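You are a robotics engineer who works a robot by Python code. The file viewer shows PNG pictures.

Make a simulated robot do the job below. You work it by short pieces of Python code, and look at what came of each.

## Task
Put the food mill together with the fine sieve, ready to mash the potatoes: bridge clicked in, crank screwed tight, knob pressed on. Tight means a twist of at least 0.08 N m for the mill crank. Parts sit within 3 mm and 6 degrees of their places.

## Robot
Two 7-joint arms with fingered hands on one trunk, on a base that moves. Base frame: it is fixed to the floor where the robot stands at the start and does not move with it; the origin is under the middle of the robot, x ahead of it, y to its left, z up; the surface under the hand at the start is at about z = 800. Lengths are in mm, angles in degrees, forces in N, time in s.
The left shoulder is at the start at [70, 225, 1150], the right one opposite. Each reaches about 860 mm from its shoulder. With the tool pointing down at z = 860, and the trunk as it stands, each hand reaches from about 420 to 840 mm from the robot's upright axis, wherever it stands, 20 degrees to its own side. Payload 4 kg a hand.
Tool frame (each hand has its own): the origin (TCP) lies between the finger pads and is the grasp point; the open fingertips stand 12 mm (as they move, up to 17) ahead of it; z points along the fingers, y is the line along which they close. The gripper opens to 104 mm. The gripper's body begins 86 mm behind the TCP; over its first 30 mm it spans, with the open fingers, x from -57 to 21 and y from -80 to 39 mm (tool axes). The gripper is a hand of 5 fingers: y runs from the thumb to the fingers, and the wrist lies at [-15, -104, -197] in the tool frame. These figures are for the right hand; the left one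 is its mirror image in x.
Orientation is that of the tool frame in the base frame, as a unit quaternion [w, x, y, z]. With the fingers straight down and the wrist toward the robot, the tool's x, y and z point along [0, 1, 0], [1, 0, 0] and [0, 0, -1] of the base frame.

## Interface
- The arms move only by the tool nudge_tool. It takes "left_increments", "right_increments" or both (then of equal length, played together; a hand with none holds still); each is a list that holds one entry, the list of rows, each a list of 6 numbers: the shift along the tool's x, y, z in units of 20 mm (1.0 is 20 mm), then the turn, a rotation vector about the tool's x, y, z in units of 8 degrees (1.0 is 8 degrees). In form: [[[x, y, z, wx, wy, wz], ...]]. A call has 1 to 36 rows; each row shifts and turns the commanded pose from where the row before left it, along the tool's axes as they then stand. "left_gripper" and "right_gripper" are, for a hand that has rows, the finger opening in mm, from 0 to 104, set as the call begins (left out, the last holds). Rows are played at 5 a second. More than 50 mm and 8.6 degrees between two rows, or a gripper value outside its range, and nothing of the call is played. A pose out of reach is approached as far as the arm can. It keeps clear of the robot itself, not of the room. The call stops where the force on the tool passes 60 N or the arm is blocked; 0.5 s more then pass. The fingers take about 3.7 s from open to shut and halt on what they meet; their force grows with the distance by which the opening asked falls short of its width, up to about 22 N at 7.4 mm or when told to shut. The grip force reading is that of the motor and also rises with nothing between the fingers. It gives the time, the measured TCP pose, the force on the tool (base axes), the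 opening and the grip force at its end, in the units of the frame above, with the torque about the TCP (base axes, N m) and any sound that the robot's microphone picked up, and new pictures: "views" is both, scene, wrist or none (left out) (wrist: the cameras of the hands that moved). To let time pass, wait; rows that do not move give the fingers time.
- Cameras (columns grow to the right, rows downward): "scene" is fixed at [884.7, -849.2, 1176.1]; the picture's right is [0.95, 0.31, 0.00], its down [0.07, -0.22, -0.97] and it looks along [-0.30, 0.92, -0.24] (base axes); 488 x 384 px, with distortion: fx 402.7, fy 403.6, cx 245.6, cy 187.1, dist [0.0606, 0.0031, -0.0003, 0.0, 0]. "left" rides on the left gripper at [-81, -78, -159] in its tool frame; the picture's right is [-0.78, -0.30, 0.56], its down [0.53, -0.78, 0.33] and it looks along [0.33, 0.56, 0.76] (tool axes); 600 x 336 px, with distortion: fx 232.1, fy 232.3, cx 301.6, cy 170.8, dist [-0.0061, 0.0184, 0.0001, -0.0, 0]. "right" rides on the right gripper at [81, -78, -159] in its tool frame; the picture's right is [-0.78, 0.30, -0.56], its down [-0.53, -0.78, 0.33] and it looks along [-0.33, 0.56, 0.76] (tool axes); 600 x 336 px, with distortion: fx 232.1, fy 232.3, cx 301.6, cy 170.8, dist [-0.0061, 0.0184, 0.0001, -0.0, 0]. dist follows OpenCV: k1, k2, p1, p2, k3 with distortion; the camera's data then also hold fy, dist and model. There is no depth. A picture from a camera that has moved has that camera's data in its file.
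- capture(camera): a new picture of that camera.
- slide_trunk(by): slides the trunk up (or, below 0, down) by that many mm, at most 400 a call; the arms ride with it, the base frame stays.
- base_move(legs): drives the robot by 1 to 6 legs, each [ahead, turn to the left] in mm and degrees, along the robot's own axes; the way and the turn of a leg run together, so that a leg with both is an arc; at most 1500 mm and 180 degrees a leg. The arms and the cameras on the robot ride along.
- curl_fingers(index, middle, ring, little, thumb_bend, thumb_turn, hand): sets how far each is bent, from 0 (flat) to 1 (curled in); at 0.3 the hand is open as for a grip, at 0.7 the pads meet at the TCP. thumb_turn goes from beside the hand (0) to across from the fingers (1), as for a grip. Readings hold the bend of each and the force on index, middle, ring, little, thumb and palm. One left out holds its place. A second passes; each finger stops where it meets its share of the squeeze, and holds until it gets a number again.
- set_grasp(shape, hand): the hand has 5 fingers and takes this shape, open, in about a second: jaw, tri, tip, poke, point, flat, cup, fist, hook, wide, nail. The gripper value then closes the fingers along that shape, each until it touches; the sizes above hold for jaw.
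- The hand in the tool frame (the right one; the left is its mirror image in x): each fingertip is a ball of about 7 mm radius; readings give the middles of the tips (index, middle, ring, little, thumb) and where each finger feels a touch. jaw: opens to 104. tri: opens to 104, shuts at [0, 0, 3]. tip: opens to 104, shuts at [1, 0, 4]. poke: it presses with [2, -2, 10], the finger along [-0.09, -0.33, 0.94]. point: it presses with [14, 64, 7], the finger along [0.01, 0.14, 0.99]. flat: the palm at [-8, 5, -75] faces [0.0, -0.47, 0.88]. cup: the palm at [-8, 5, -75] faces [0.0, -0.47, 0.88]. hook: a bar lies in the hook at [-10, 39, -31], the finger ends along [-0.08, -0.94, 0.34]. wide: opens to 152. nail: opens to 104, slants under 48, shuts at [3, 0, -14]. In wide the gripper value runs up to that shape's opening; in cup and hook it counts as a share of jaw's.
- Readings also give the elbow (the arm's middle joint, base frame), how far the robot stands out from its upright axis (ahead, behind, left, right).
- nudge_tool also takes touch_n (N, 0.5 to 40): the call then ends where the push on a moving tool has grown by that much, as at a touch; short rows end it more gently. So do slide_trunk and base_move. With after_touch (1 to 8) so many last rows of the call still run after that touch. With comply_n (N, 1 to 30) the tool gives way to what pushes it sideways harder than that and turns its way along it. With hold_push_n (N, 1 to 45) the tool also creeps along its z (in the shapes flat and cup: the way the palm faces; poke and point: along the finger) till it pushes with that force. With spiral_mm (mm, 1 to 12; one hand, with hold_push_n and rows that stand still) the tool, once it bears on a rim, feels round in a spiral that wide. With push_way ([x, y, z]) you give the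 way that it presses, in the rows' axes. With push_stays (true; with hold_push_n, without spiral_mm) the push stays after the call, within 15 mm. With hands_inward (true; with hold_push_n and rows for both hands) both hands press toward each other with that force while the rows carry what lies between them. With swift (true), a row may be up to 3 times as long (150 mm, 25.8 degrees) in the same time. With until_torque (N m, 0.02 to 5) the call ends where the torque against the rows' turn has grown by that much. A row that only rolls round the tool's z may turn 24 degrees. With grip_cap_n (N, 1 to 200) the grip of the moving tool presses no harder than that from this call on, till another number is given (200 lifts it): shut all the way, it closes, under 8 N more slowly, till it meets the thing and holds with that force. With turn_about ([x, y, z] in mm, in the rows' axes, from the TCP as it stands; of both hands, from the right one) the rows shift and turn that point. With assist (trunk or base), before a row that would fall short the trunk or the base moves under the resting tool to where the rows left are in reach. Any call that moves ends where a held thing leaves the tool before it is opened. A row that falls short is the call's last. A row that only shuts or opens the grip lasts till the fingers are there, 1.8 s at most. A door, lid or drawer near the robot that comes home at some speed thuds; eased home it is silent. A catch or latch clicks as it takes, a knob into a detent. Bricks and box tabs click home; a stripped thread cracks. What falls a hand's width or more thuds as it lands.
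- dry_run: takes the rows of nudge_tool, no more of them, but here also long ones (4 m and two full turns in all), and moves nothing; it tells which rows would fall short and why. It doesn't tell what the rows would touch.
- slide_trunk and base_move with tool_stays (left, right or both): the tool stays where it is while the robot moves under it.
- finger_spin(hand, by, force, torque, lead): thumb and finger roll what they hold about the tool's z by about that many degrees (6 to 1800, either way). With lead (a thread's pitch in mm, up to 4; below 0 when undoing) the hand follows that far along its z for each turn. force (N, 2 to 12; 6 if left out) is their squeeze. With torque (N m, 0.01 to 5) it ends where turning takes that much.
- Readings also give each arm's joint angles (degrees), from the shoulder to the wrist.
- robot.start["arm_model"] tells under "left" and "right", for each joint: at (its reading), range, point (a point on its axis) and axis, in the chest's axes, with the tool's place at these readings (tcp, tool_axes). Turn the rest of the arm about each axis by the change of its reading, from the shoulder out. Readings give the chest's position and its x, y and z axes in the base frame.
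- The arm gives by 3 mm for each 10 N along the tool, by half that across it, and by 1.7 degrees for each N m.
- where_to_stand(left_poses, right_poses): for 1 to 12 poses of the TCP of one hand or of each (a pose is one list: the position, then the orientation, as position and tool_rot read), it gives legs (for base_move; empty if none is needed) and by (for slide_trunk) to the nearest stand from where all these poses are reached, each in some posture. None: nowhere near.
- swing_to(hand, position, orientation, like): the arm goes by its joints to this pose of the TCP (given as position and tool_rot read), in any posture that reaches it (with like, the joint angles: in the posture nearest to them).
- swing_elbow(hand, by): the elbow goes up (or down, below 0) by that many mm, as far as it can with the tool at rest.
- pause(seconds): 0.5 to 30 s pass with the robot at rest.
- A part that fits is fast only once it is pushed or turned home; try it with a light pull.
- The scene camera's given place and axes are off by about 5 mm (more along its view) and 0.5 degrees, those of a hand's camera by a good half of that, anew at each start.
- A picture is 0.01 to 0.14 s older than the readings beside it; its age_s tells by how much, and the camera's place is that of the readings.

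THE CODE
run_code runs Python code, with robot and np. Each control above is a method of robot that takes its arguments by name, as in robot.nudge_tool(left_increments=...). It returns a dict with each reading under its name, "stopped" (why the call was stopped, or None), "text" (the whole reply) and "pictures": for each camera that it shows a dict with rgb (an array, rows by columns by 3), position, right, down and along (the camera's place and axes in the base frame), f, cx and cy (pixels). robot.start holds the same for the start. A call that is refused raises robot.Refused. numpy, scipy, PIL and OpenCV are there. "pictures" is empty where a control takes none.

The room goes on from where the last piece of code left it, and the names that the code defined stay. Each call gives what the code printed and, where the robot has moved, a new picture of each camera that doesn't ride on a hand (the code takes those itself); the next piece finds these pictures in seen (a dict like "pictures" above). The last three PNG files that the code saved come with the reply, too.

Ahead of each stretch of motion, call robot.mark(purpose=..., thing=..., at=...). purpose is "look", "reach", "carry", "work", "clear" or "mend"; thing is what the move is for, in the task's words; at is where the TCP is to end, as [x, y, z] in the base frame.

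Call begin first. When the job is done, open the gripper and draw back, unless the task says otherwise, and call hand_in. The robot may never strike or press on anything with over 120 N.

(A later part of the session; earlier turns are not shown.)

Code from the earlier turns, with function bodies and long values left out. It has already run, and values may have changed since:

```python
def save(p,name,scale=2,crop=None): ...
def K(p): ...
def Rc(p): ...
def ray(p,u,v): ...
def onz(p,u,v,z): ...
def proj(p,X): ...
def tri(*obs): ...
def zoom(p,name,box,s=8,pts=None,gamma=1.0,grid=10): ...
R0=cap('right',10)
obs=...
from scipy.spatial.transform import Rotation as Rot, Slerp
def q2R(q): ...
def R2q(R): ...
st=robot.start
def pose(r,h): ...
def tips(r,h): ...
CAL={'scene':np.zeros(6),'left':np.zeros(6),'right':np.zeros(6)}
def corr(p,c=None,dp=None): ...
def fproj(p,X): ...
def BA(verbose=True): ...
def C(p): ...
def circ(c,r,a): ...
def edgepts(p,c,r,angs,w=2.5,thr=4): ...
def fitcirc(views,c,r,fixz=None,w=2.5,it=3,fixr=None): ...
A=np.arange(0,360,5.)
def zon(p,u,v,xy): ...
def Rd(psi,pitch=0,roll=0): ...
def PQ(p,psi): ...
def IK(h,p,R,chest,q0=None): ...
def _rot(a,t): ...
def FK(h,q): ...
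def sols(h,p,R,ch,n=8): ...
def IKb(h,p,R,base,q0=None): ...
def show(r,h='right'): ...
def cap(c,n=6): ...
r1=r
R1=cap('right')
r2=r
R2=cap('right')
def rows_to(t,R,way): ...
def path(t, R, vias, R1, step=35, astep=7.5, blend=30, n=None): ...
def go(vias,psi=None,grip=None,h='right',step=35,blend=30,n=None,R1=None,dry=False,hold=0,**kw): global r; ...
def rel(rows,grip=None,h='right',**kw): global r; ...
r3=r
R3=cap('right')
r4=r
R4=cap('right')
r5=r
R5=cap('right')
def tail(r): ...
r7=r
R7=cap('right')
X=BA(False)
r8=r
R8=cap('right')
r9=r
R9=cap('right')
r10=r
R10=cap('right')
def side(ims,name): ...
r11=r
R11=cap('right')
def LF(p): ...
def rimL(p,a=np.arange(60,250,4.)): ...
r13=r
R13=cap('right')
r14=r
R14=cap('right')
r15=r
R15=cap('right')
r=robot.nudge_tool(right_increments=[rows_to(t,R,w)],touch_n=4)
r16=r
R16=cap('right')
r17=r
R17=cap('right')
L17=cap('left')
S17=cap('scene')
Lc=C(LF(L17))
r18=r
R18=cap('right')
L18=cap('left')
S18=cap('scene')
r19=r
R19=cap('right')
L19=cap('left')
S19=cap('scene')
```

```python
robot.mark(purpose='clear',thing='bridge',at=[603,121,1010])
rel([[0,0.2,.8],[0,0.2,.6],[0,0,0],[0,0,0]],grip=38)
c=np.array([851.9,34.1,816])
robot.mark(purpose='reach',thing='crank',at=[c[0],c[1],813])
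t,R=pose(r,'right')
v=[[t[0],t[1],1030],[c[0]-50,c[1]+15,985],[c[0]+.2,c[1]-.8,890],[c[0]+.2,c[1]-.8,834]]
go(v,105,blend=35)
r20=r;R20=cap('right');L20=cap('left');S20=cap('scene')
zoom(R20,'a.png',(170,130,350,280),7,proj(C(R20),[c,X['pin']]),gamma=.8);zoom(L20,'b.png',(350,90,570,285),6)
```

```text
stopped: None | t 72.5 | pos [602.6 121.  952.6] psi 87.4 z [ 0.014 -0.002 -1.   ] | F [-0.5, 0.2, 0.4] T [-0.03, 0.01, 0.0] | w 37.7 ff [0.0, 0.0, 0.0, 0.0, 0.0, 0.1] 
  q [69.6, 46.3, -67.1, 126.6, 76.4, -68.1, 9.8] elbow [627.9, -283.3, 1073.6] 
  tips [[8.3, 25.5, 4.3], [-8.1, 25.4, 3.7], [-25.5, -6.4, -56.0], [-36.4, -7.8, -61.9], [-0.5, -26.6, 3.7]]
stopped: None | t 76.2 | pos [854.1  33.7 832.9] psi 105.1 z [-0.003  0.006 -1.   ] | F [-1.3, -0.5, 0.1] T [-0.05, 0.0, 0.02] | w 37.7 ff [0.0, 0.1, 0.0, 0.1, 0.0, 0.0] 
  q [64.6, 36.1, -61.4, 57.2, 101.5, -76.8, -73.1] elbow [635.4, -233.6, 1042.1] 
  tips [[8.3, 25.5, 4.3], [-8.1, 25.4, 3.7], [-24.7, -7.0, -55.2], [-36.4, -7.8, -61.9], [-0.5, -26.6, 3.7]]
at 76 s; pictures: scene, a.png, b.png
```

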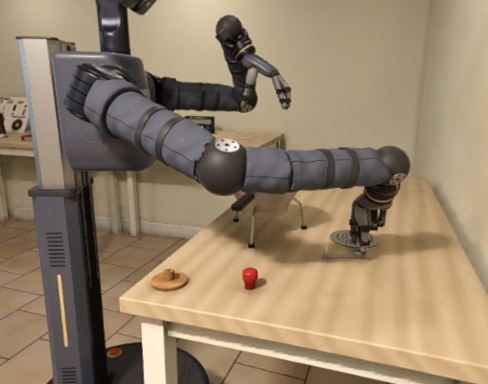

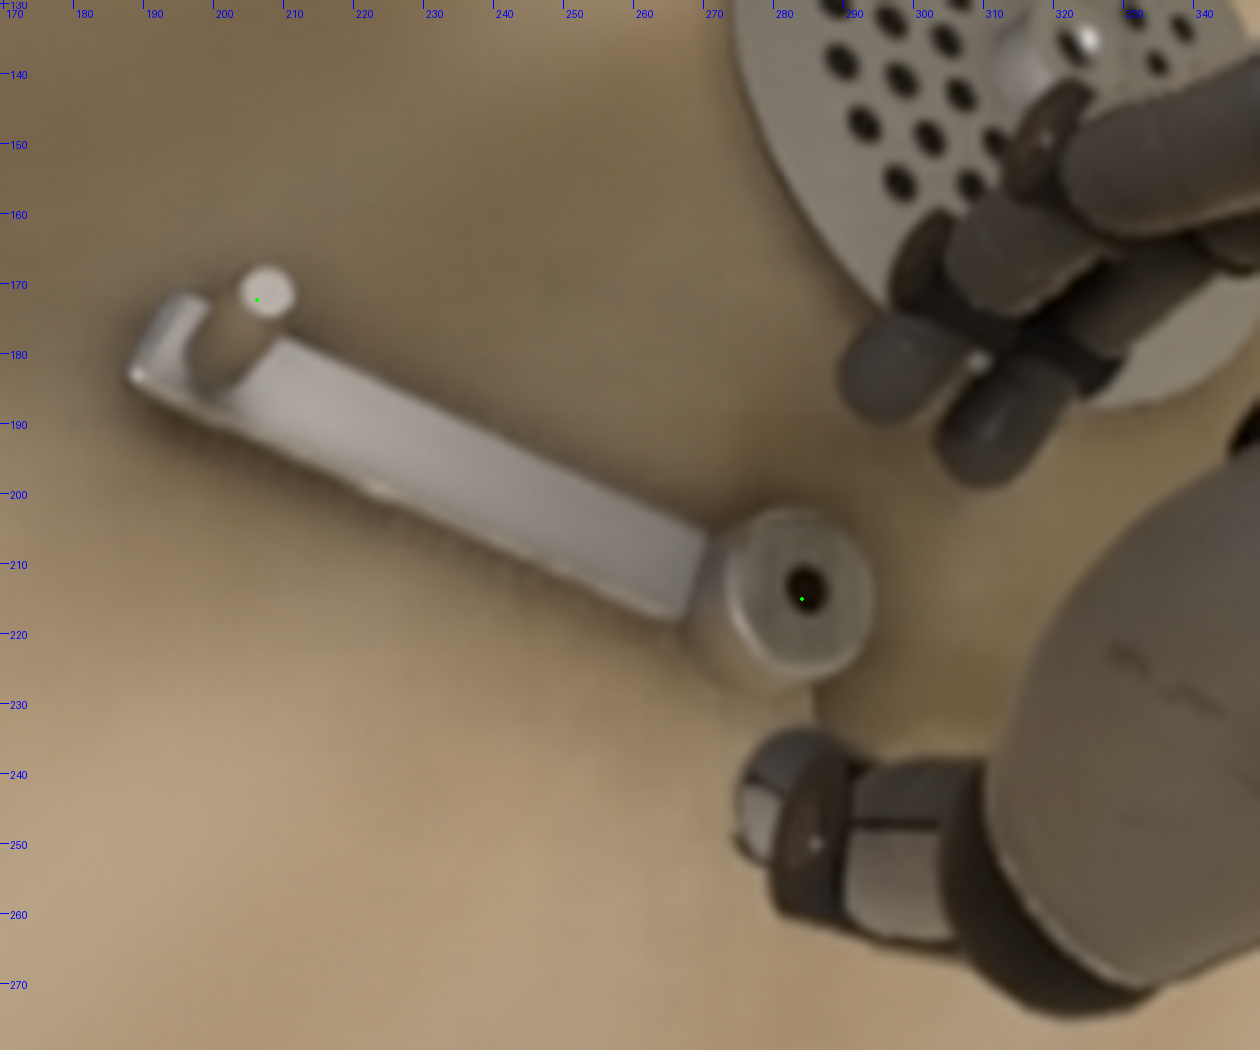

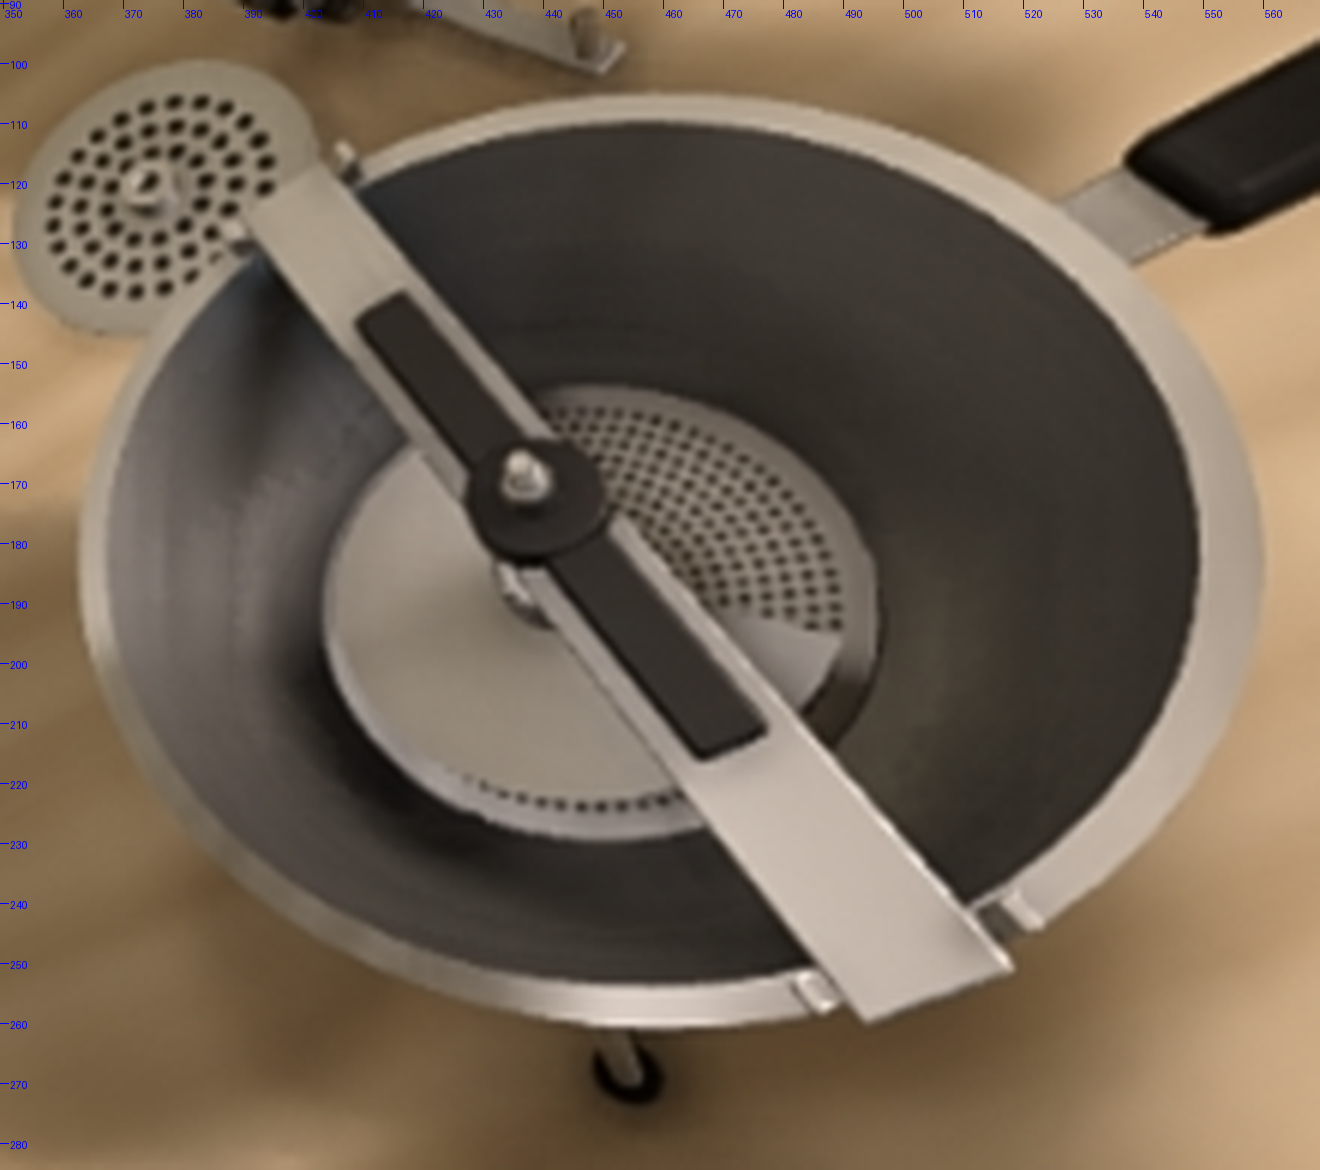

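```python
prs=[(st,R0),(r1,R1),(r2,R2),(r3,R3),(r4,R4),(r5,R5),(r7,R7),(r8,R8),(r9,R9),(r10,R10),(r11,R11),(r13,R13),(r14,R14),(r15,R15),(r16,R16),(r17,R17),(r18,R18),(r19,R19),(r20,R20)]
mp=np.array([pose(a,'right')[1].T@(p['position']-pose(a,'right')[0]) for a,p in prs]);print(mp.mean(0),mp.std(0))
mR=Rot.from_matrix([Rc(p)@pose(a,'right')[1] for a,p in prs]).mean().as_matrix()
TC=dict(R0);TC.pop('dp',None);TC['position']=mp.mean(0);TC['right'],TC['down'],TC['along']=mR
def tz(u,v,z): return onz(C(TC),u,v,z)
print('sieve in grip',tz(295.6,210.7,.8),'rotor',tz(297,207.8,-3),'bridge',tz(298.8,212,-1.4))
hc=tz(284.8,213.7,17);print('crank',hc)
print('pin',tri((C(R2),74.7,121),(C(R20),207.7,171.1)),'hub',tri((C(R2),155.3,98.5),(C(R20),284.8,213.7)))
rel([[hc[0]/3,(hc[1]-.5)/3,4]]*3+[[0,0,3],[0,0,2.5],[0,0,1.5]],touch_n=2.5)
rel([[0,0,0]]*5,grip=6);tail(r)
r21=r;R21=cap('right');zoom(R21,'a.png',(170,130,350,280),7,gamma=.8)
```

```text
[  79.96433055  -78.1320542  -160.03348361] [0.95596326 0.99072862 0.64467762]
sieve in grip [0.32484757 0.15856139 0.8       ] rotor [ 1.86898813  1.179802   -3.        ] bridge [-1.78695816 -0.43939908 -1.4       ]
crank [ 1.43719831  0.24295246 17.        ]
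pin (array([781.12223925,  13.64197489, 816.91145431]), [0.48593064375991823, 0.48593064375991574]) hub (array([855.07878262,  41.97169272, 804.18016124]), [0.3745517083905458, 0.37455170839052987])
stopped: None | t 77.6 | pos [851.4  33.3 815.2] psi 105.1 z [-0.003  0.004 -1.   ] | F [0.4, -0.2, 0.5] T [-0.02, 0.01, 0.02] | w 37.7 ff [0.1, 0.0, 0.0, 0.0, 0.0, 0.0] 
  q [62.8, 35.5, -61.2, 56.2, 101.0, -75.5, -74.5] elbow [634.0, -231.6, 1031.8] 
  tips [[8.3, 25.5, 4.3], [-8.1, 25.4, 3.7], [-24.7, -7.0, -55.2], [-36.4, -7.8, -61.9], [-0.5, -26.6, 3.7]]
stopped: None | t 79.5 | pos [851.1  33.6 815.1] psi 105.1 z [-0.001  0.006 -1.   ] | F [1.1, 0.0, -0.1] T [0.0, -0.05, -0.07] | w 16.7 ff [6.6, 8.0, 0.0, 0.0, 12.5, 0.1] 
  q [62.8, 35.6, -61.2, 56.4, 101.0, -75.4, -74.4] elbow [633.5, -232.5, 1032.0] 
  tips [[8.0, 15.1, 4.2], [-8.9, 15.3, 3.0], [-25.1, -6.0, -63.7], [-37.5, -6.0, -68.9], [0.8, -12.7, 2.4]]
["right joints allow a turn about the tool's z of: [220.0, -40.0]"] [-0.04, -0.08, 0.04]
at 80 s; pictures: scene, a.png
```

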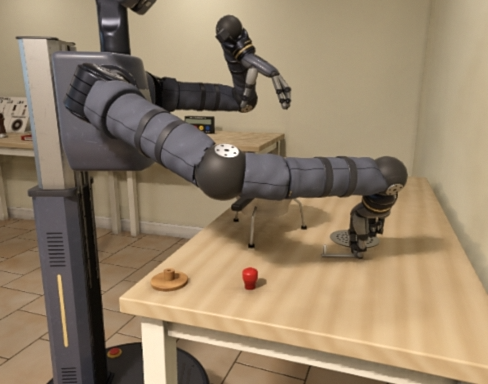

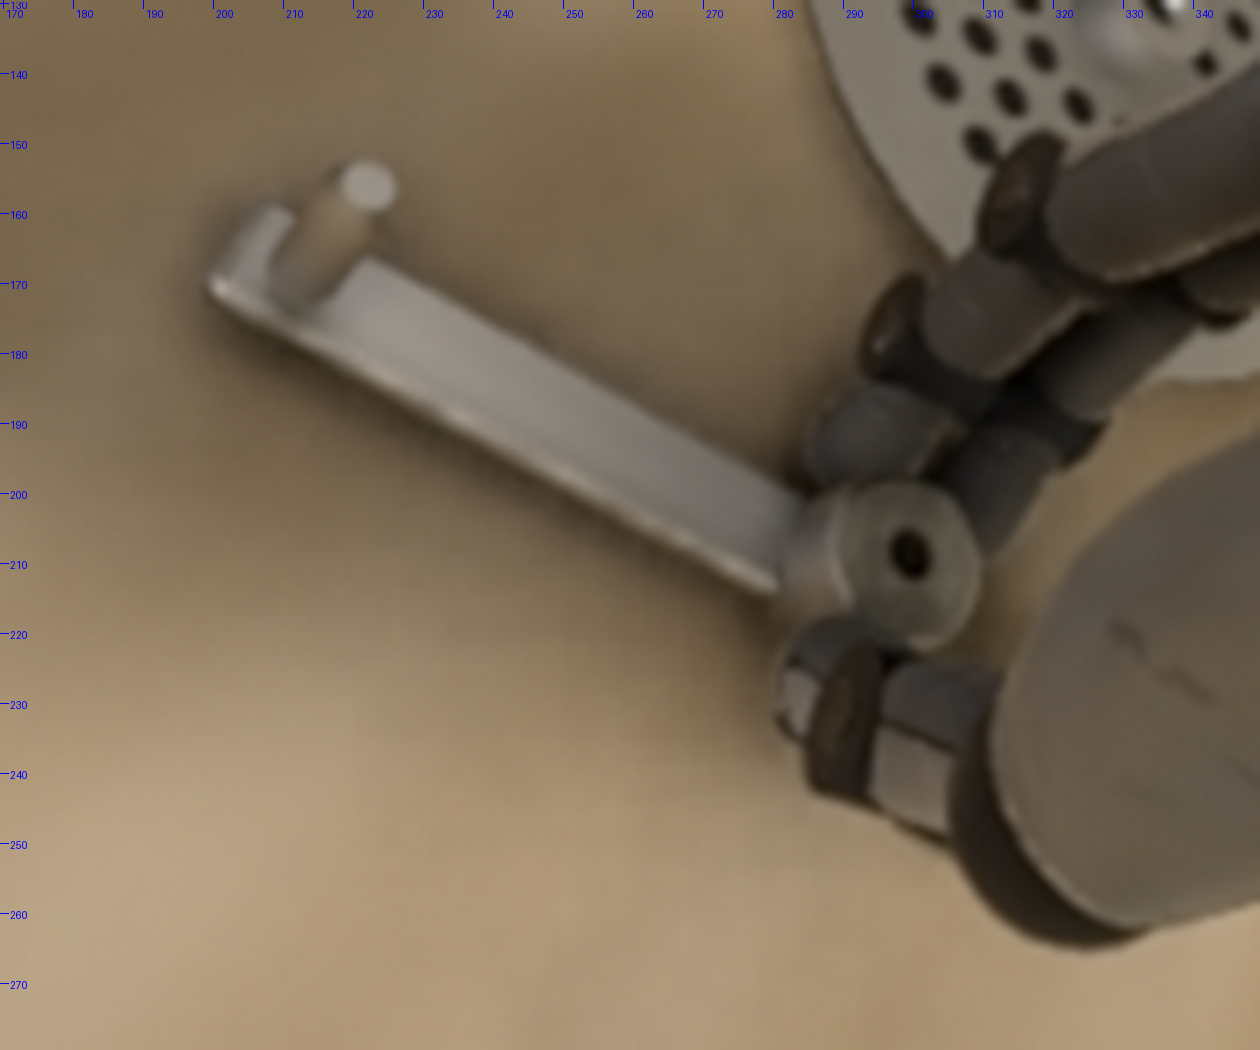

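```python
hc=tz(299.5,208.6,-1);print(hc)
robot.mark(purpose='carry',thing='crank',at=[604,119,982])
t,R=pose(r,'right')
v=[[t[0],t[1],900],[800,55,1025],[604.5,118.5,1028],[604.5,118.5,995]]
go(v,105,blend=45,grip=7)
r22=r;R22=cap('right');L22=cap('left');S22=cap('scene')
zoom(R22,'a.png',(170,130,350,280),7,gamma=.8);zoom(L22,'b.png',(385,120,525,250),9,gamma=.8);zoom(S22,'c.png',(215,135,315,200),11,gamma=.8)
```

```text
[-1.5851691   2.79875448 -1.        ]
stopped: None | t 83.1 | pos [603.4 115.4 993.6] psi 105.2 z [ 0.    -0.002 -1.   ] | F [-1.6, 0.1, -0.9] T [0.03, -0.01, 0.01] | w 15.6 ff [5.6, 7.5, 0.0, 0.1, 12.2, 0.1] 
  q [73.4, 44.4, -62.8, 119.4, 95.0, -72.9, -12.9] elbow [636.8, -274.9, 1090.8] 
  tips [[8.0, 13.5, 4.5], [-9.1, 13.8, 2.6], [-24.7, -3.9, -66.1], [-36.6, -6.2, -71.1], [0.0, -14.9, 2.9]]
at 83 s; pictures: scene, a.png, b.png, c.png
```

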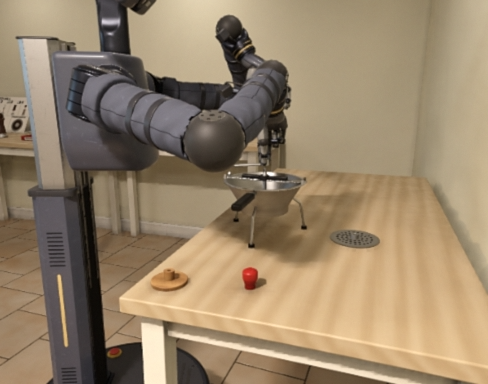

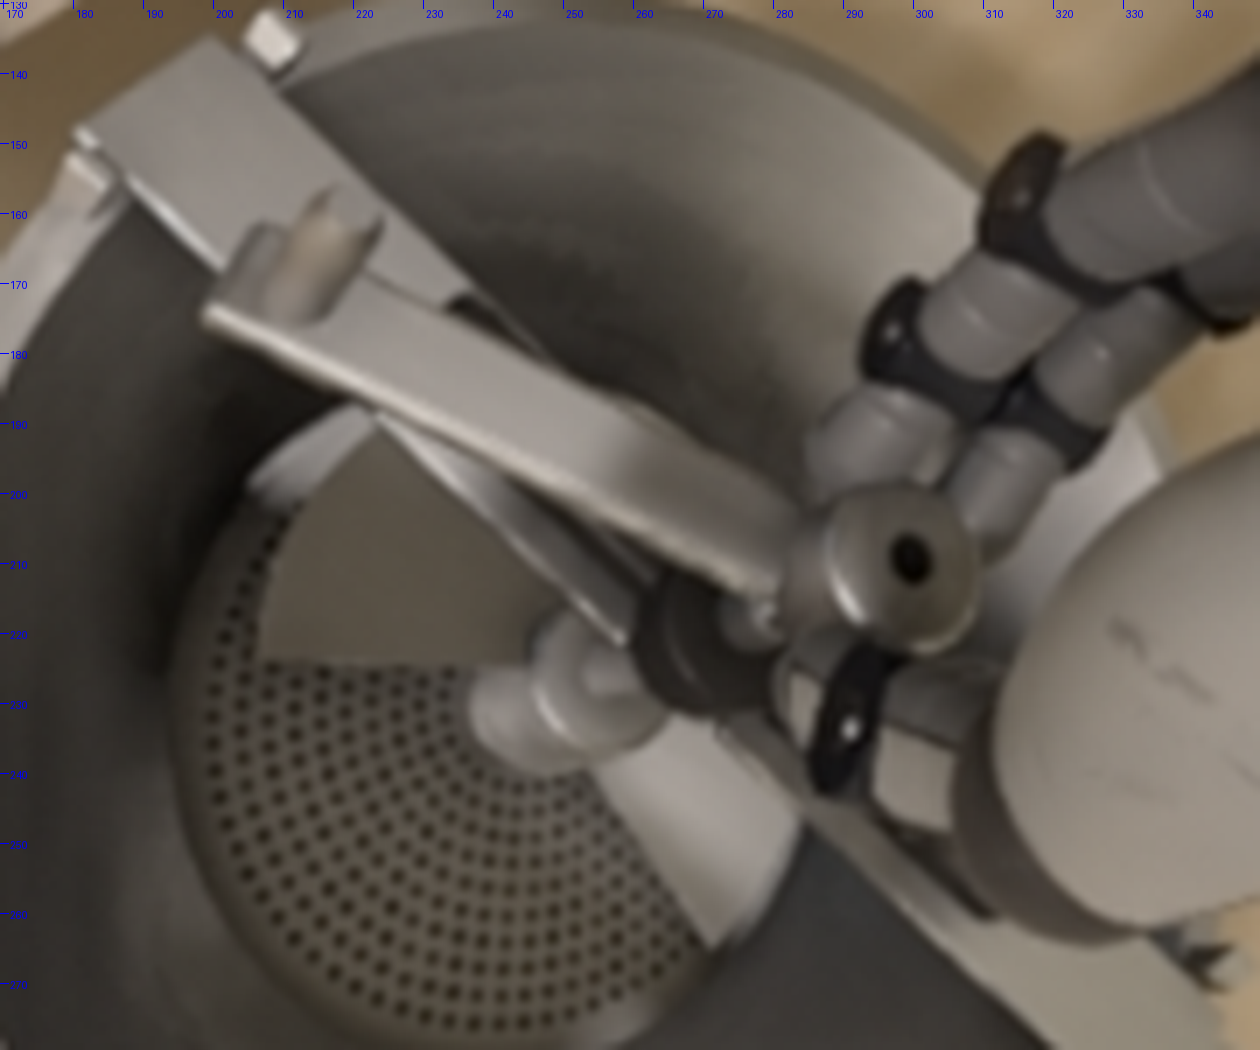

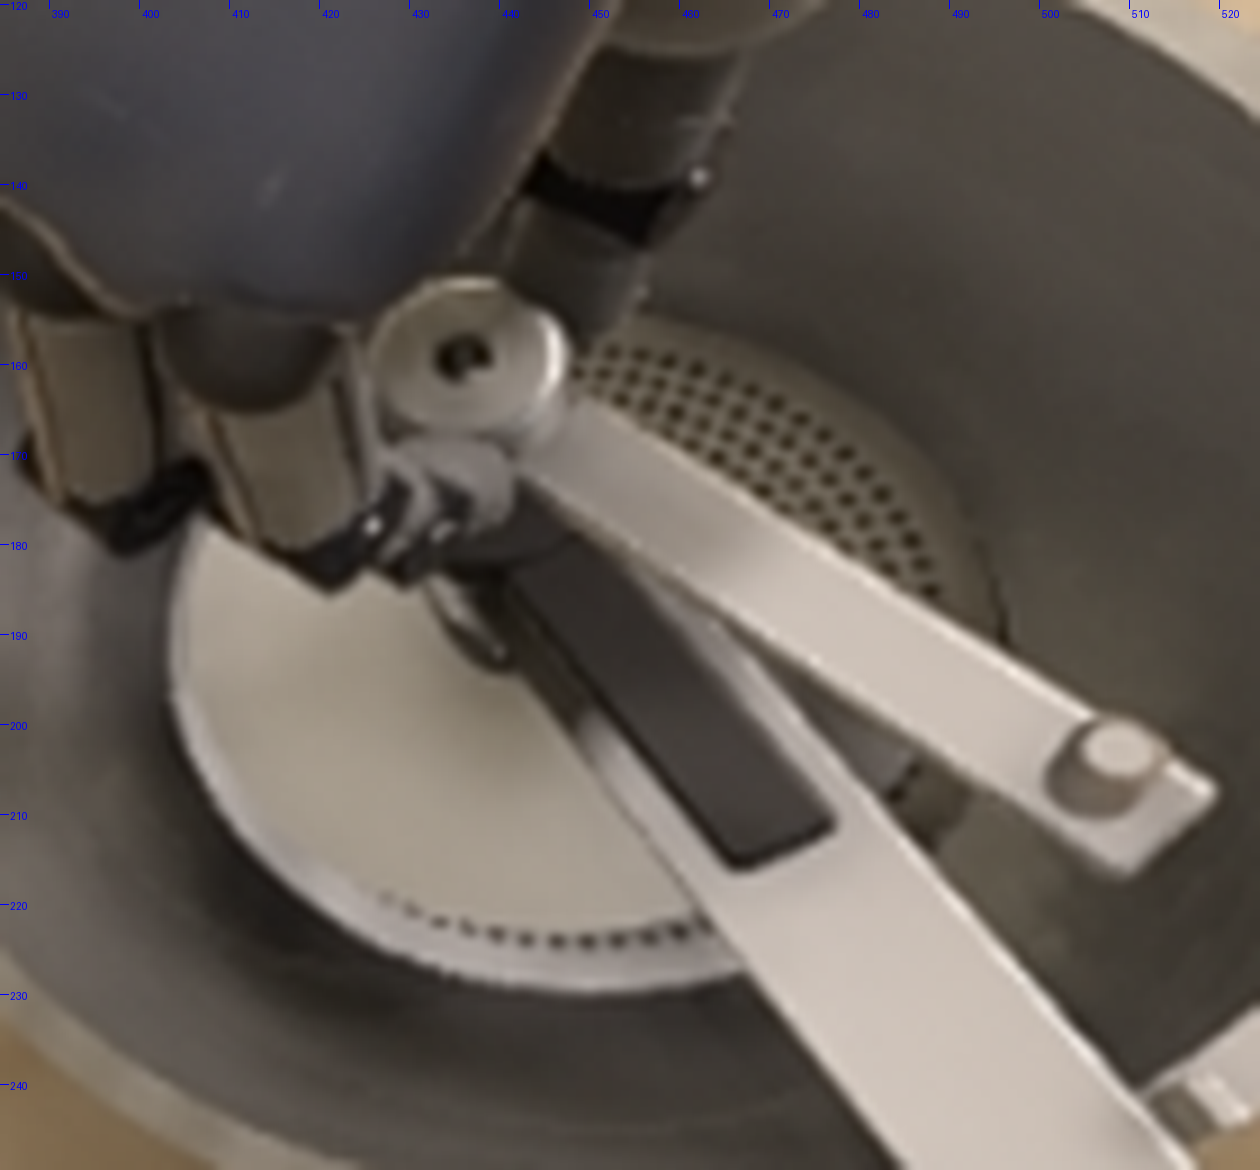

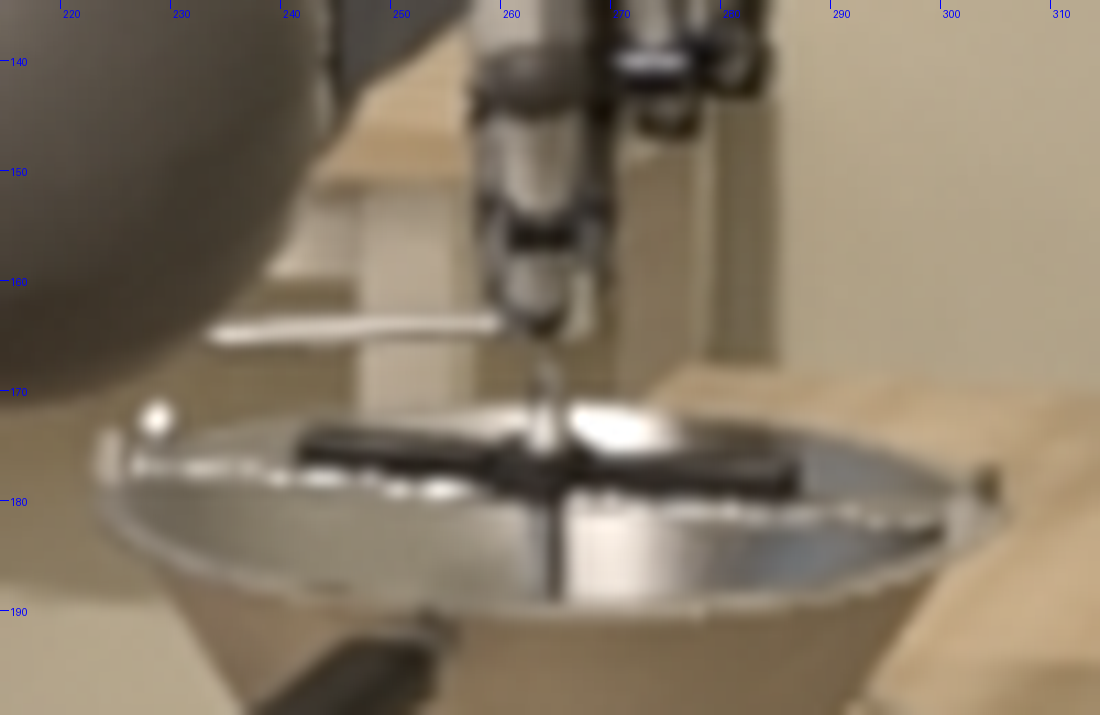

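```python
obs['pin'].append((R20,207.7,171.1,.35));obs['crank'].append((R20,284.8,213.7));obs['crank'].append((R13,271.6,122.8));obs['bridge'].append((R13,284.3,215.7))
obs['b_n+'].append((R13,177,143));obs['b_n-'].append((R13,158,165.8));obs['pin'][2]=(R2,74.7,121,.35)
X=BA(False);print(CAL,X['pin'],X['crank'],np.linalg.norm((X['pin']-X['crank'])[:2]))
Lc=C(LF(L22));Rk=C(R22)
print('rims',rimL(L20),rimL(L22,np.r_[100:165:3,200:290:3.]))
print('stud L',onz(Lc,436.1,166.2,972),'boss',fitcirc([(LF(L20),A)],[603,119.6,952],13,fixz=952,w=1.2))
print('hub L',onz(Lc,435.9,159,995),fitcirc([(LF(L22),np.arange(120,400,5.))],[603,118,994.5],10,fixz=994.5,w=1.2))
hub,e1=tri((Lc,435.9,159),(Rk,299.6,209.3));pin,e2=tri((Lc,508.8,202.7),(Rk,220.4,158.7));print(hub,e1,pin,e2,np.linalg.norm((hub-pin)[:2]))
print('corners',tri((Lc,494,260),(Rk,199.3,134.5)),tri((Lc,519,250.8),(Rk,180,148.3)))
print('R rim',fitcirc([(R22,np.r_[80:165:4,195:270:4.])],[605,120,939.5],98.2,fixr=98.2,w=4),'hub R',onz(Rk,299.6,209.3,995))
print('scene stud top',zon(S22,264.2,167.3,[604,120]),'hub bottom',zon(S22,267,165.3,[604,118]))
print('pin in hand before',tz(222.2,156,-11),'now',tz(220.4,158.7,-11),tz(220.4,158.7,-9))
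```

```text
{'scene': array([-2.62531776,  0.89675412,  2.49988824,  0.59071483,  0.35449193,
        0.22551285]), 'left': array([ 2.28319381,  0.20723665,  3.7185823 , -0.06225917,  0.02593295,
       -0.1532876 ]), 'right': array([-0.79871904,  1.354942  , -1.97882517,  0.07397077, -0.30367162,
       -0.09229233])} [781.30243608   9.21366959 825.13741046] [851.62134544  34.64026946 815.8198929 ] 74.77473499902521
rims [603.07 119.8 ] [602.88 119.92]
stud L [603.69293144 120.00432322 972.        ] boss (array([603.12, 120.08, 952.  ,  13.2 ]), 0.19, 59)
hub L [602.59343314 118.0539667  995.        ] (array([603.28, 118.  , 994.5 ,  10.37]), 0.23, 47)
[603.27794439 118.10325959 995.38605604] [0.7799332599494937, 0.7799332599494055] [ 531.43108604   96.15237272 1002.38018332] [1.227703946242208, 1.227703946242243] 75.1253119058838
corners (array([495.81855556, 130.43946549, 941.3147709 ]), [1.2383708840110828, 1.2383708840110708]) (array([496.28824018, 106.87939774, 941.8803934 ]), [1.4382135938149527, 1.4382135938150145])
R rim (array([605.42, 121.32, 938.89,  98.2 ]), 0.06, 34) hub R [604.24643438 118.56739397 995.        ]
scene stud top (np.float64(971.9), -1.5) hub bottom (np.float64(977.5), -9.1)
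pin in hand before [ 74.07091763   0.85823462 -11.        ] now [ 74.09893128  -1.65972901 -11.        ] [74.01308443 -0.60576848 -9.        ]
at 83 s; pictures: none, as the robot has not moved
```

```python
t,R=pose(r,'right')
Rn=Rot.from_rotvec(np.array([-.292,.956,0])*.033).as_matrix()@R
w=path(t,R,[[t[0]+.5,t[1]+2,t[2]-3]],Rn,n=3);w+=path(w[-1][0],Rn,[[t[0]+.5,t[1]+2,t[2]-21]],Rn,n=12)
r=robot.nudge_tool(right_increments=[rows_to(t,R,w)],touch_n=3);show(r);tail(r)
r23=r;R23=cap('right');L23=cap('left');S23=cap('scene')
zoom(R23,'a.png',(170,130,350,280),7,gamma=.8);zoom(L23,'b.png',(385,120,525,250),9,gamma=.8);zoom(S23,'c.png',(215,135,315,200),11,gamma=.8)
```

```text
stopped: stopped in row 13 (right hand): the force on the tool changed by as much as was asked; the commanded pose now lies on the row's line, as far along as the tool got | t 86.2 | pos [603.1 120.8 979.2] psi 104.9 z [-0.027 -0.008 -1.   ] | F [-0.7, 0.0, 1.1] T [0.03, -0.02, 0.02] | w 15.0 ff [6.3, 8.8, 0.0, 0.0, 15.3, 0.1] 
  q [71.7, 43.8, -63.6, 118.1, 94.8, -72.3, -13.7] elbow [636.0, -271.7, 1083.4] 
  tips [[8.6, 12.4, 3.2], [-9.1, 13.8, 2.6], [-24.7, -3.9, -66.1], [-36.6, -6.2, -71.1], [0.0, -14.9, 2.9]]
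["right joints allow a turn about the tool's z of: [140.0, -120.0]", "stopped in row 13 (right hand): the force on the tool changed by as much as was asked; the commanded pose now lies on the row's line, as far along as the tool got"] None
at 86 s; pictures: scene, a.png, b.png, c.png
```

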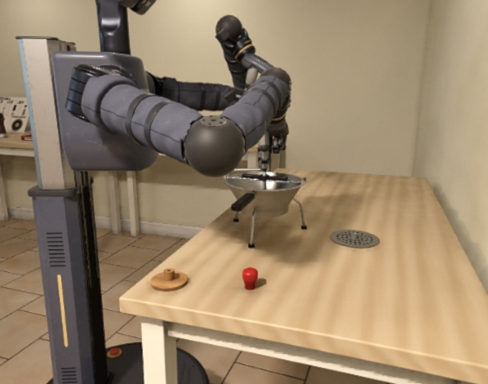

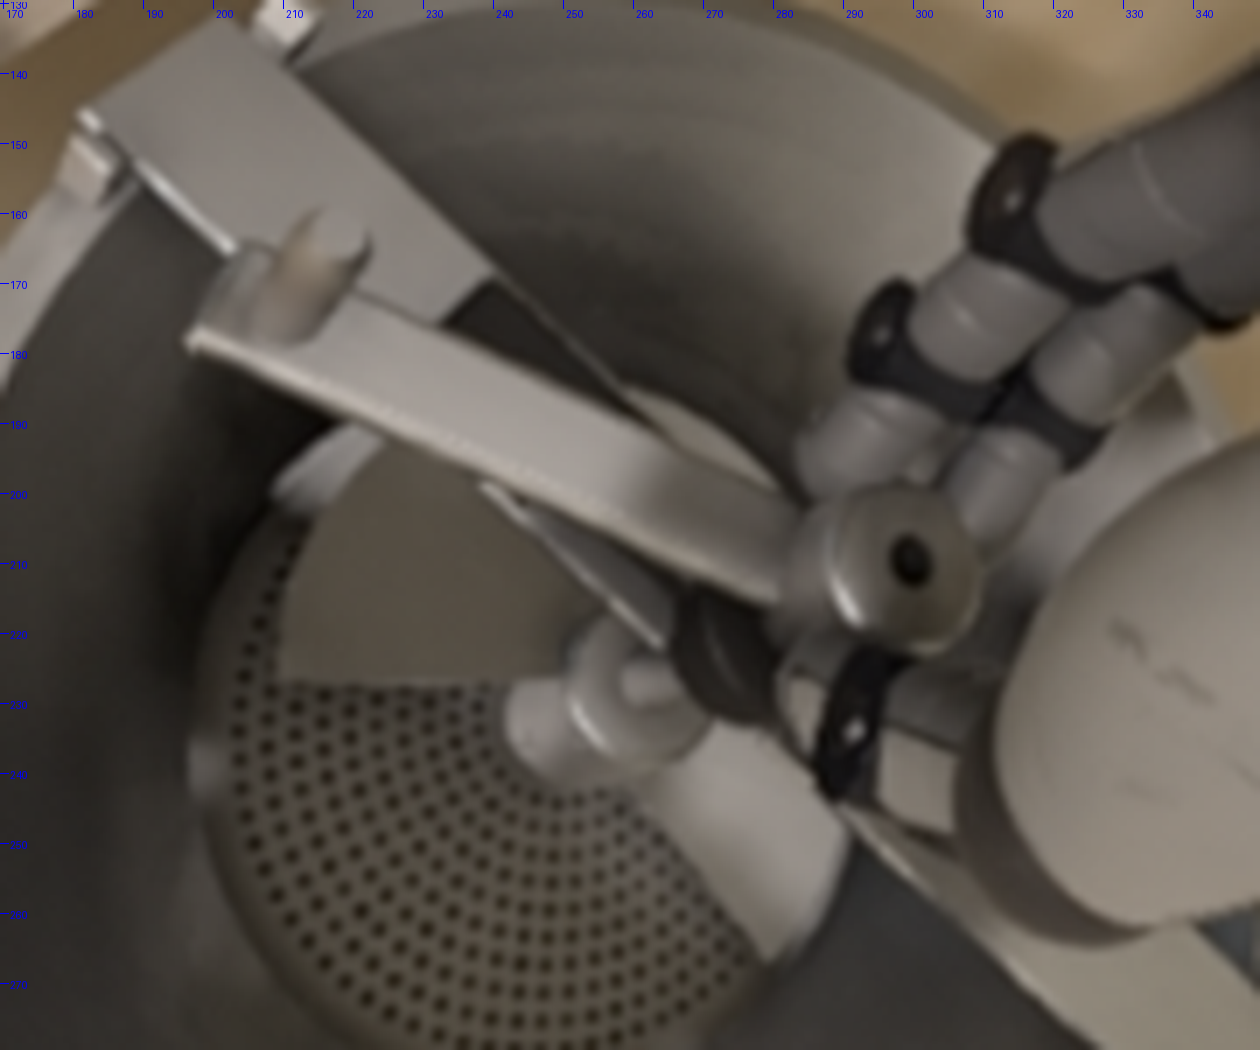

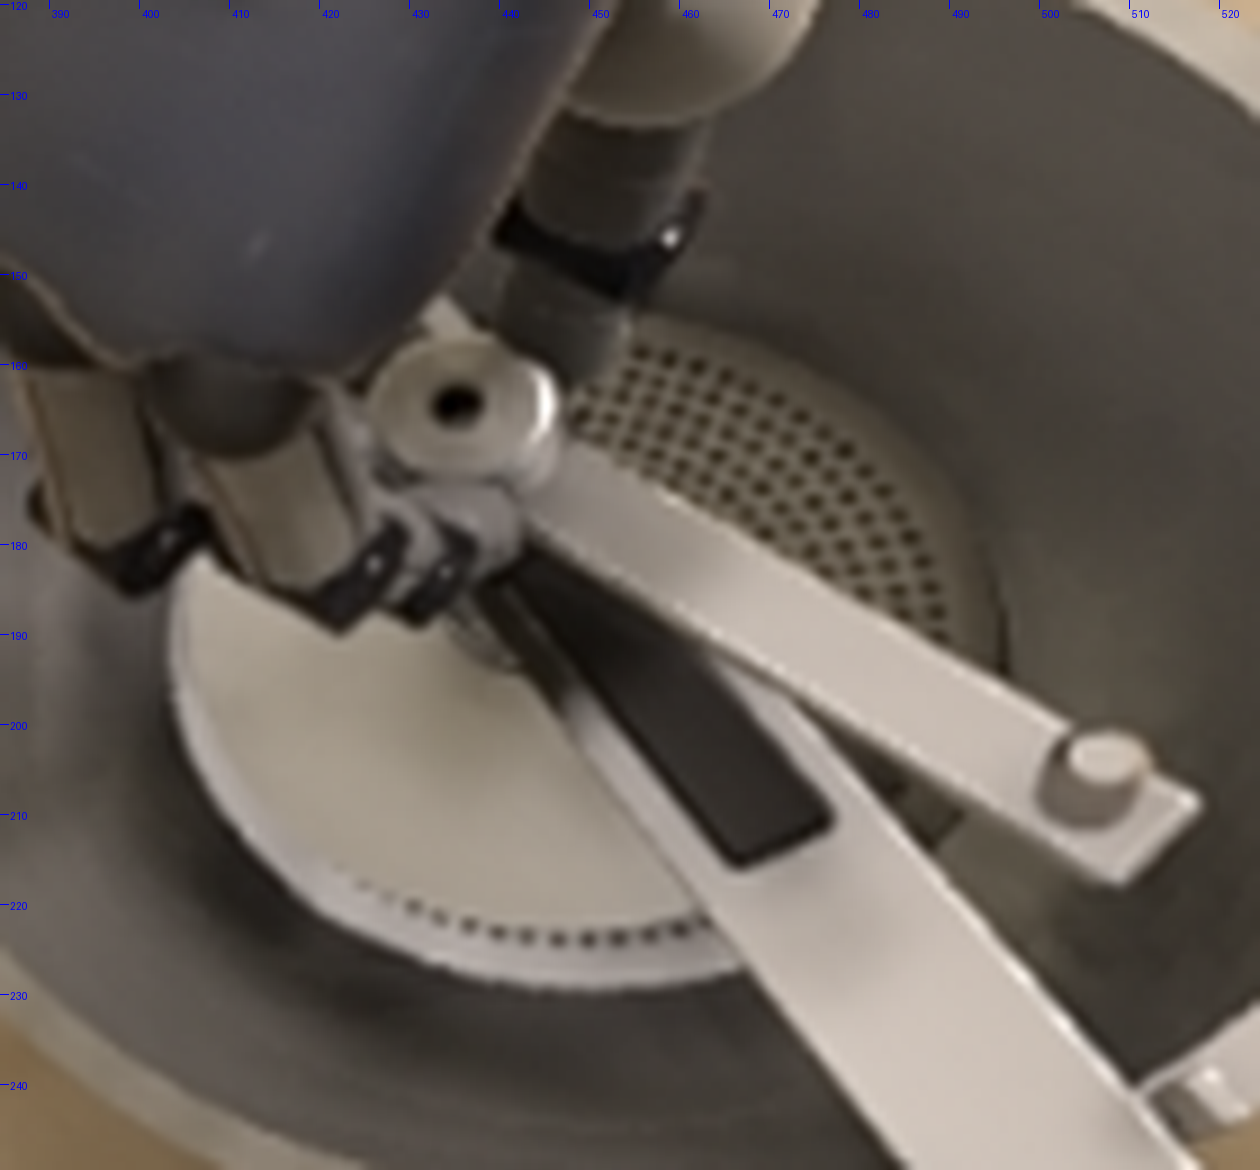

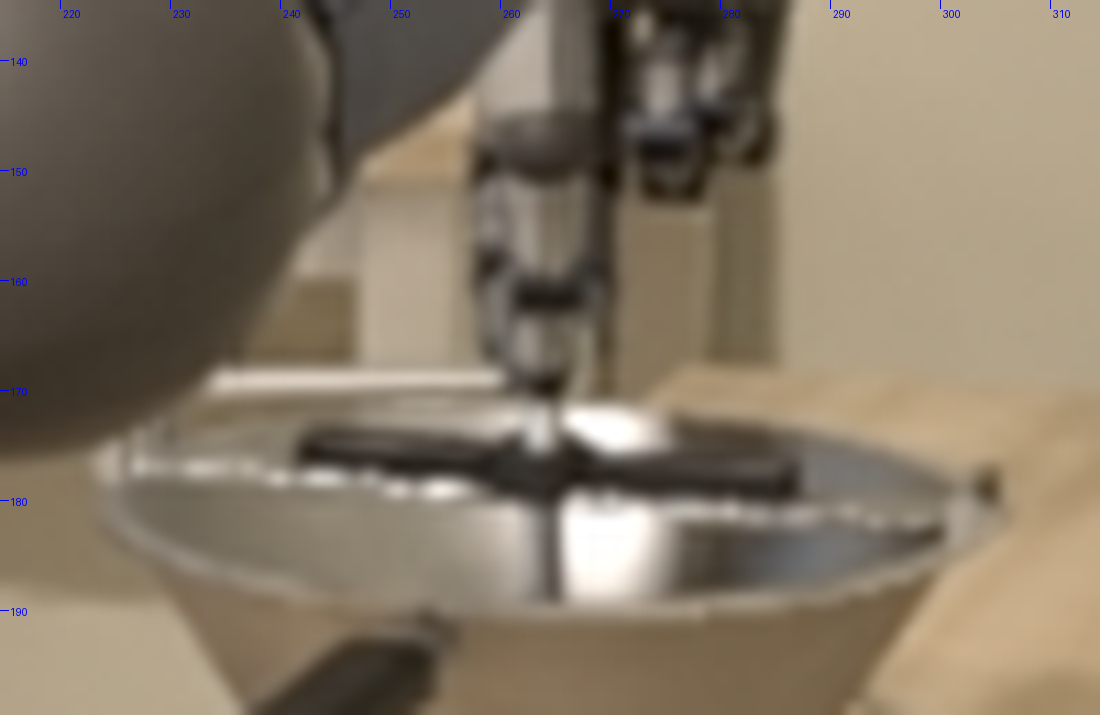

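```python
def turn(deg,step=8,dz=0,about=(-1.4,1.2,8),hold=0,grip=None,dry=False,**kw):
    global r
    t,R=pose(r,'right');ax=R.T@np.array([0,0,-1.]);n=int(np.ceil(abs(deg)/step))
    rows=[[*map(float,ax*dz/n/20),*map(float,ax*deg/n/8)]]*n+[[0.]*6]*hold
    if dry: print(robot.dry_run(right_increments=[rows])['text']);return
    if grip is not None: kw['right_gripper']=grip
    r=robot.nudge_tool(right_increments=[rows],turn_about=list(about),**kw);show(r);tail(r)
robot.mark(purpose='work',thing='crank',at=[603,121,976])
turn(80,dry=True)
turn(80,hold_push_n=2.5,until_torque=0.15)
r24=r;R24=cap('right');L24=cap('left');S24=cap('scene')
zoom(R24,'a.png',(150,110,370,310),6,gamma=.8);zoom(L24,'b.png',(350,90,600,285),5,gamma=.8);zoom(S24,'c.png',(215,135,315,200),11,gamma=.8)
```

```text
every row is in reach
right fingertips at the last pose, as now bent (base frame): [[612.0, 134.0, 976.0], [621.0, 118.0, 975.0], [612.0, 95.0, 1044.0], [615.0, 83.0, 1049.0], [591.0, 114.0, 976.0]]
stopped: None | t 88.8 | pos [603.6 121.8 978.7] psi 25.3 z [-0.01   0.021 -1.   ] | F [-1.2, 0.2, 1.0] T [-0.05, -0.03, 0.02] | w 14.8 ff [9.7, 11.9, 0.0, 0.1, 18.1, 0.1] 
  q [75.1, 32.3, -70.2, 135.3, 50.5, -105.9, 85.0] elbow [654.9, -202.0, 1084.2] 
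  tips [[8.6, 12.4, 3.2], [-9.1, 13.8, 2.6], [-24.7, -3.9, -66.1], [-36.6, -6.2, -71.1], [-0.9, -14.3, 3.6]]
["right joints allow a turn about the tool's z of: [60.0, -200.0]"] None
at 89 s; pictures: scene, a.png, b.png, c.png
```

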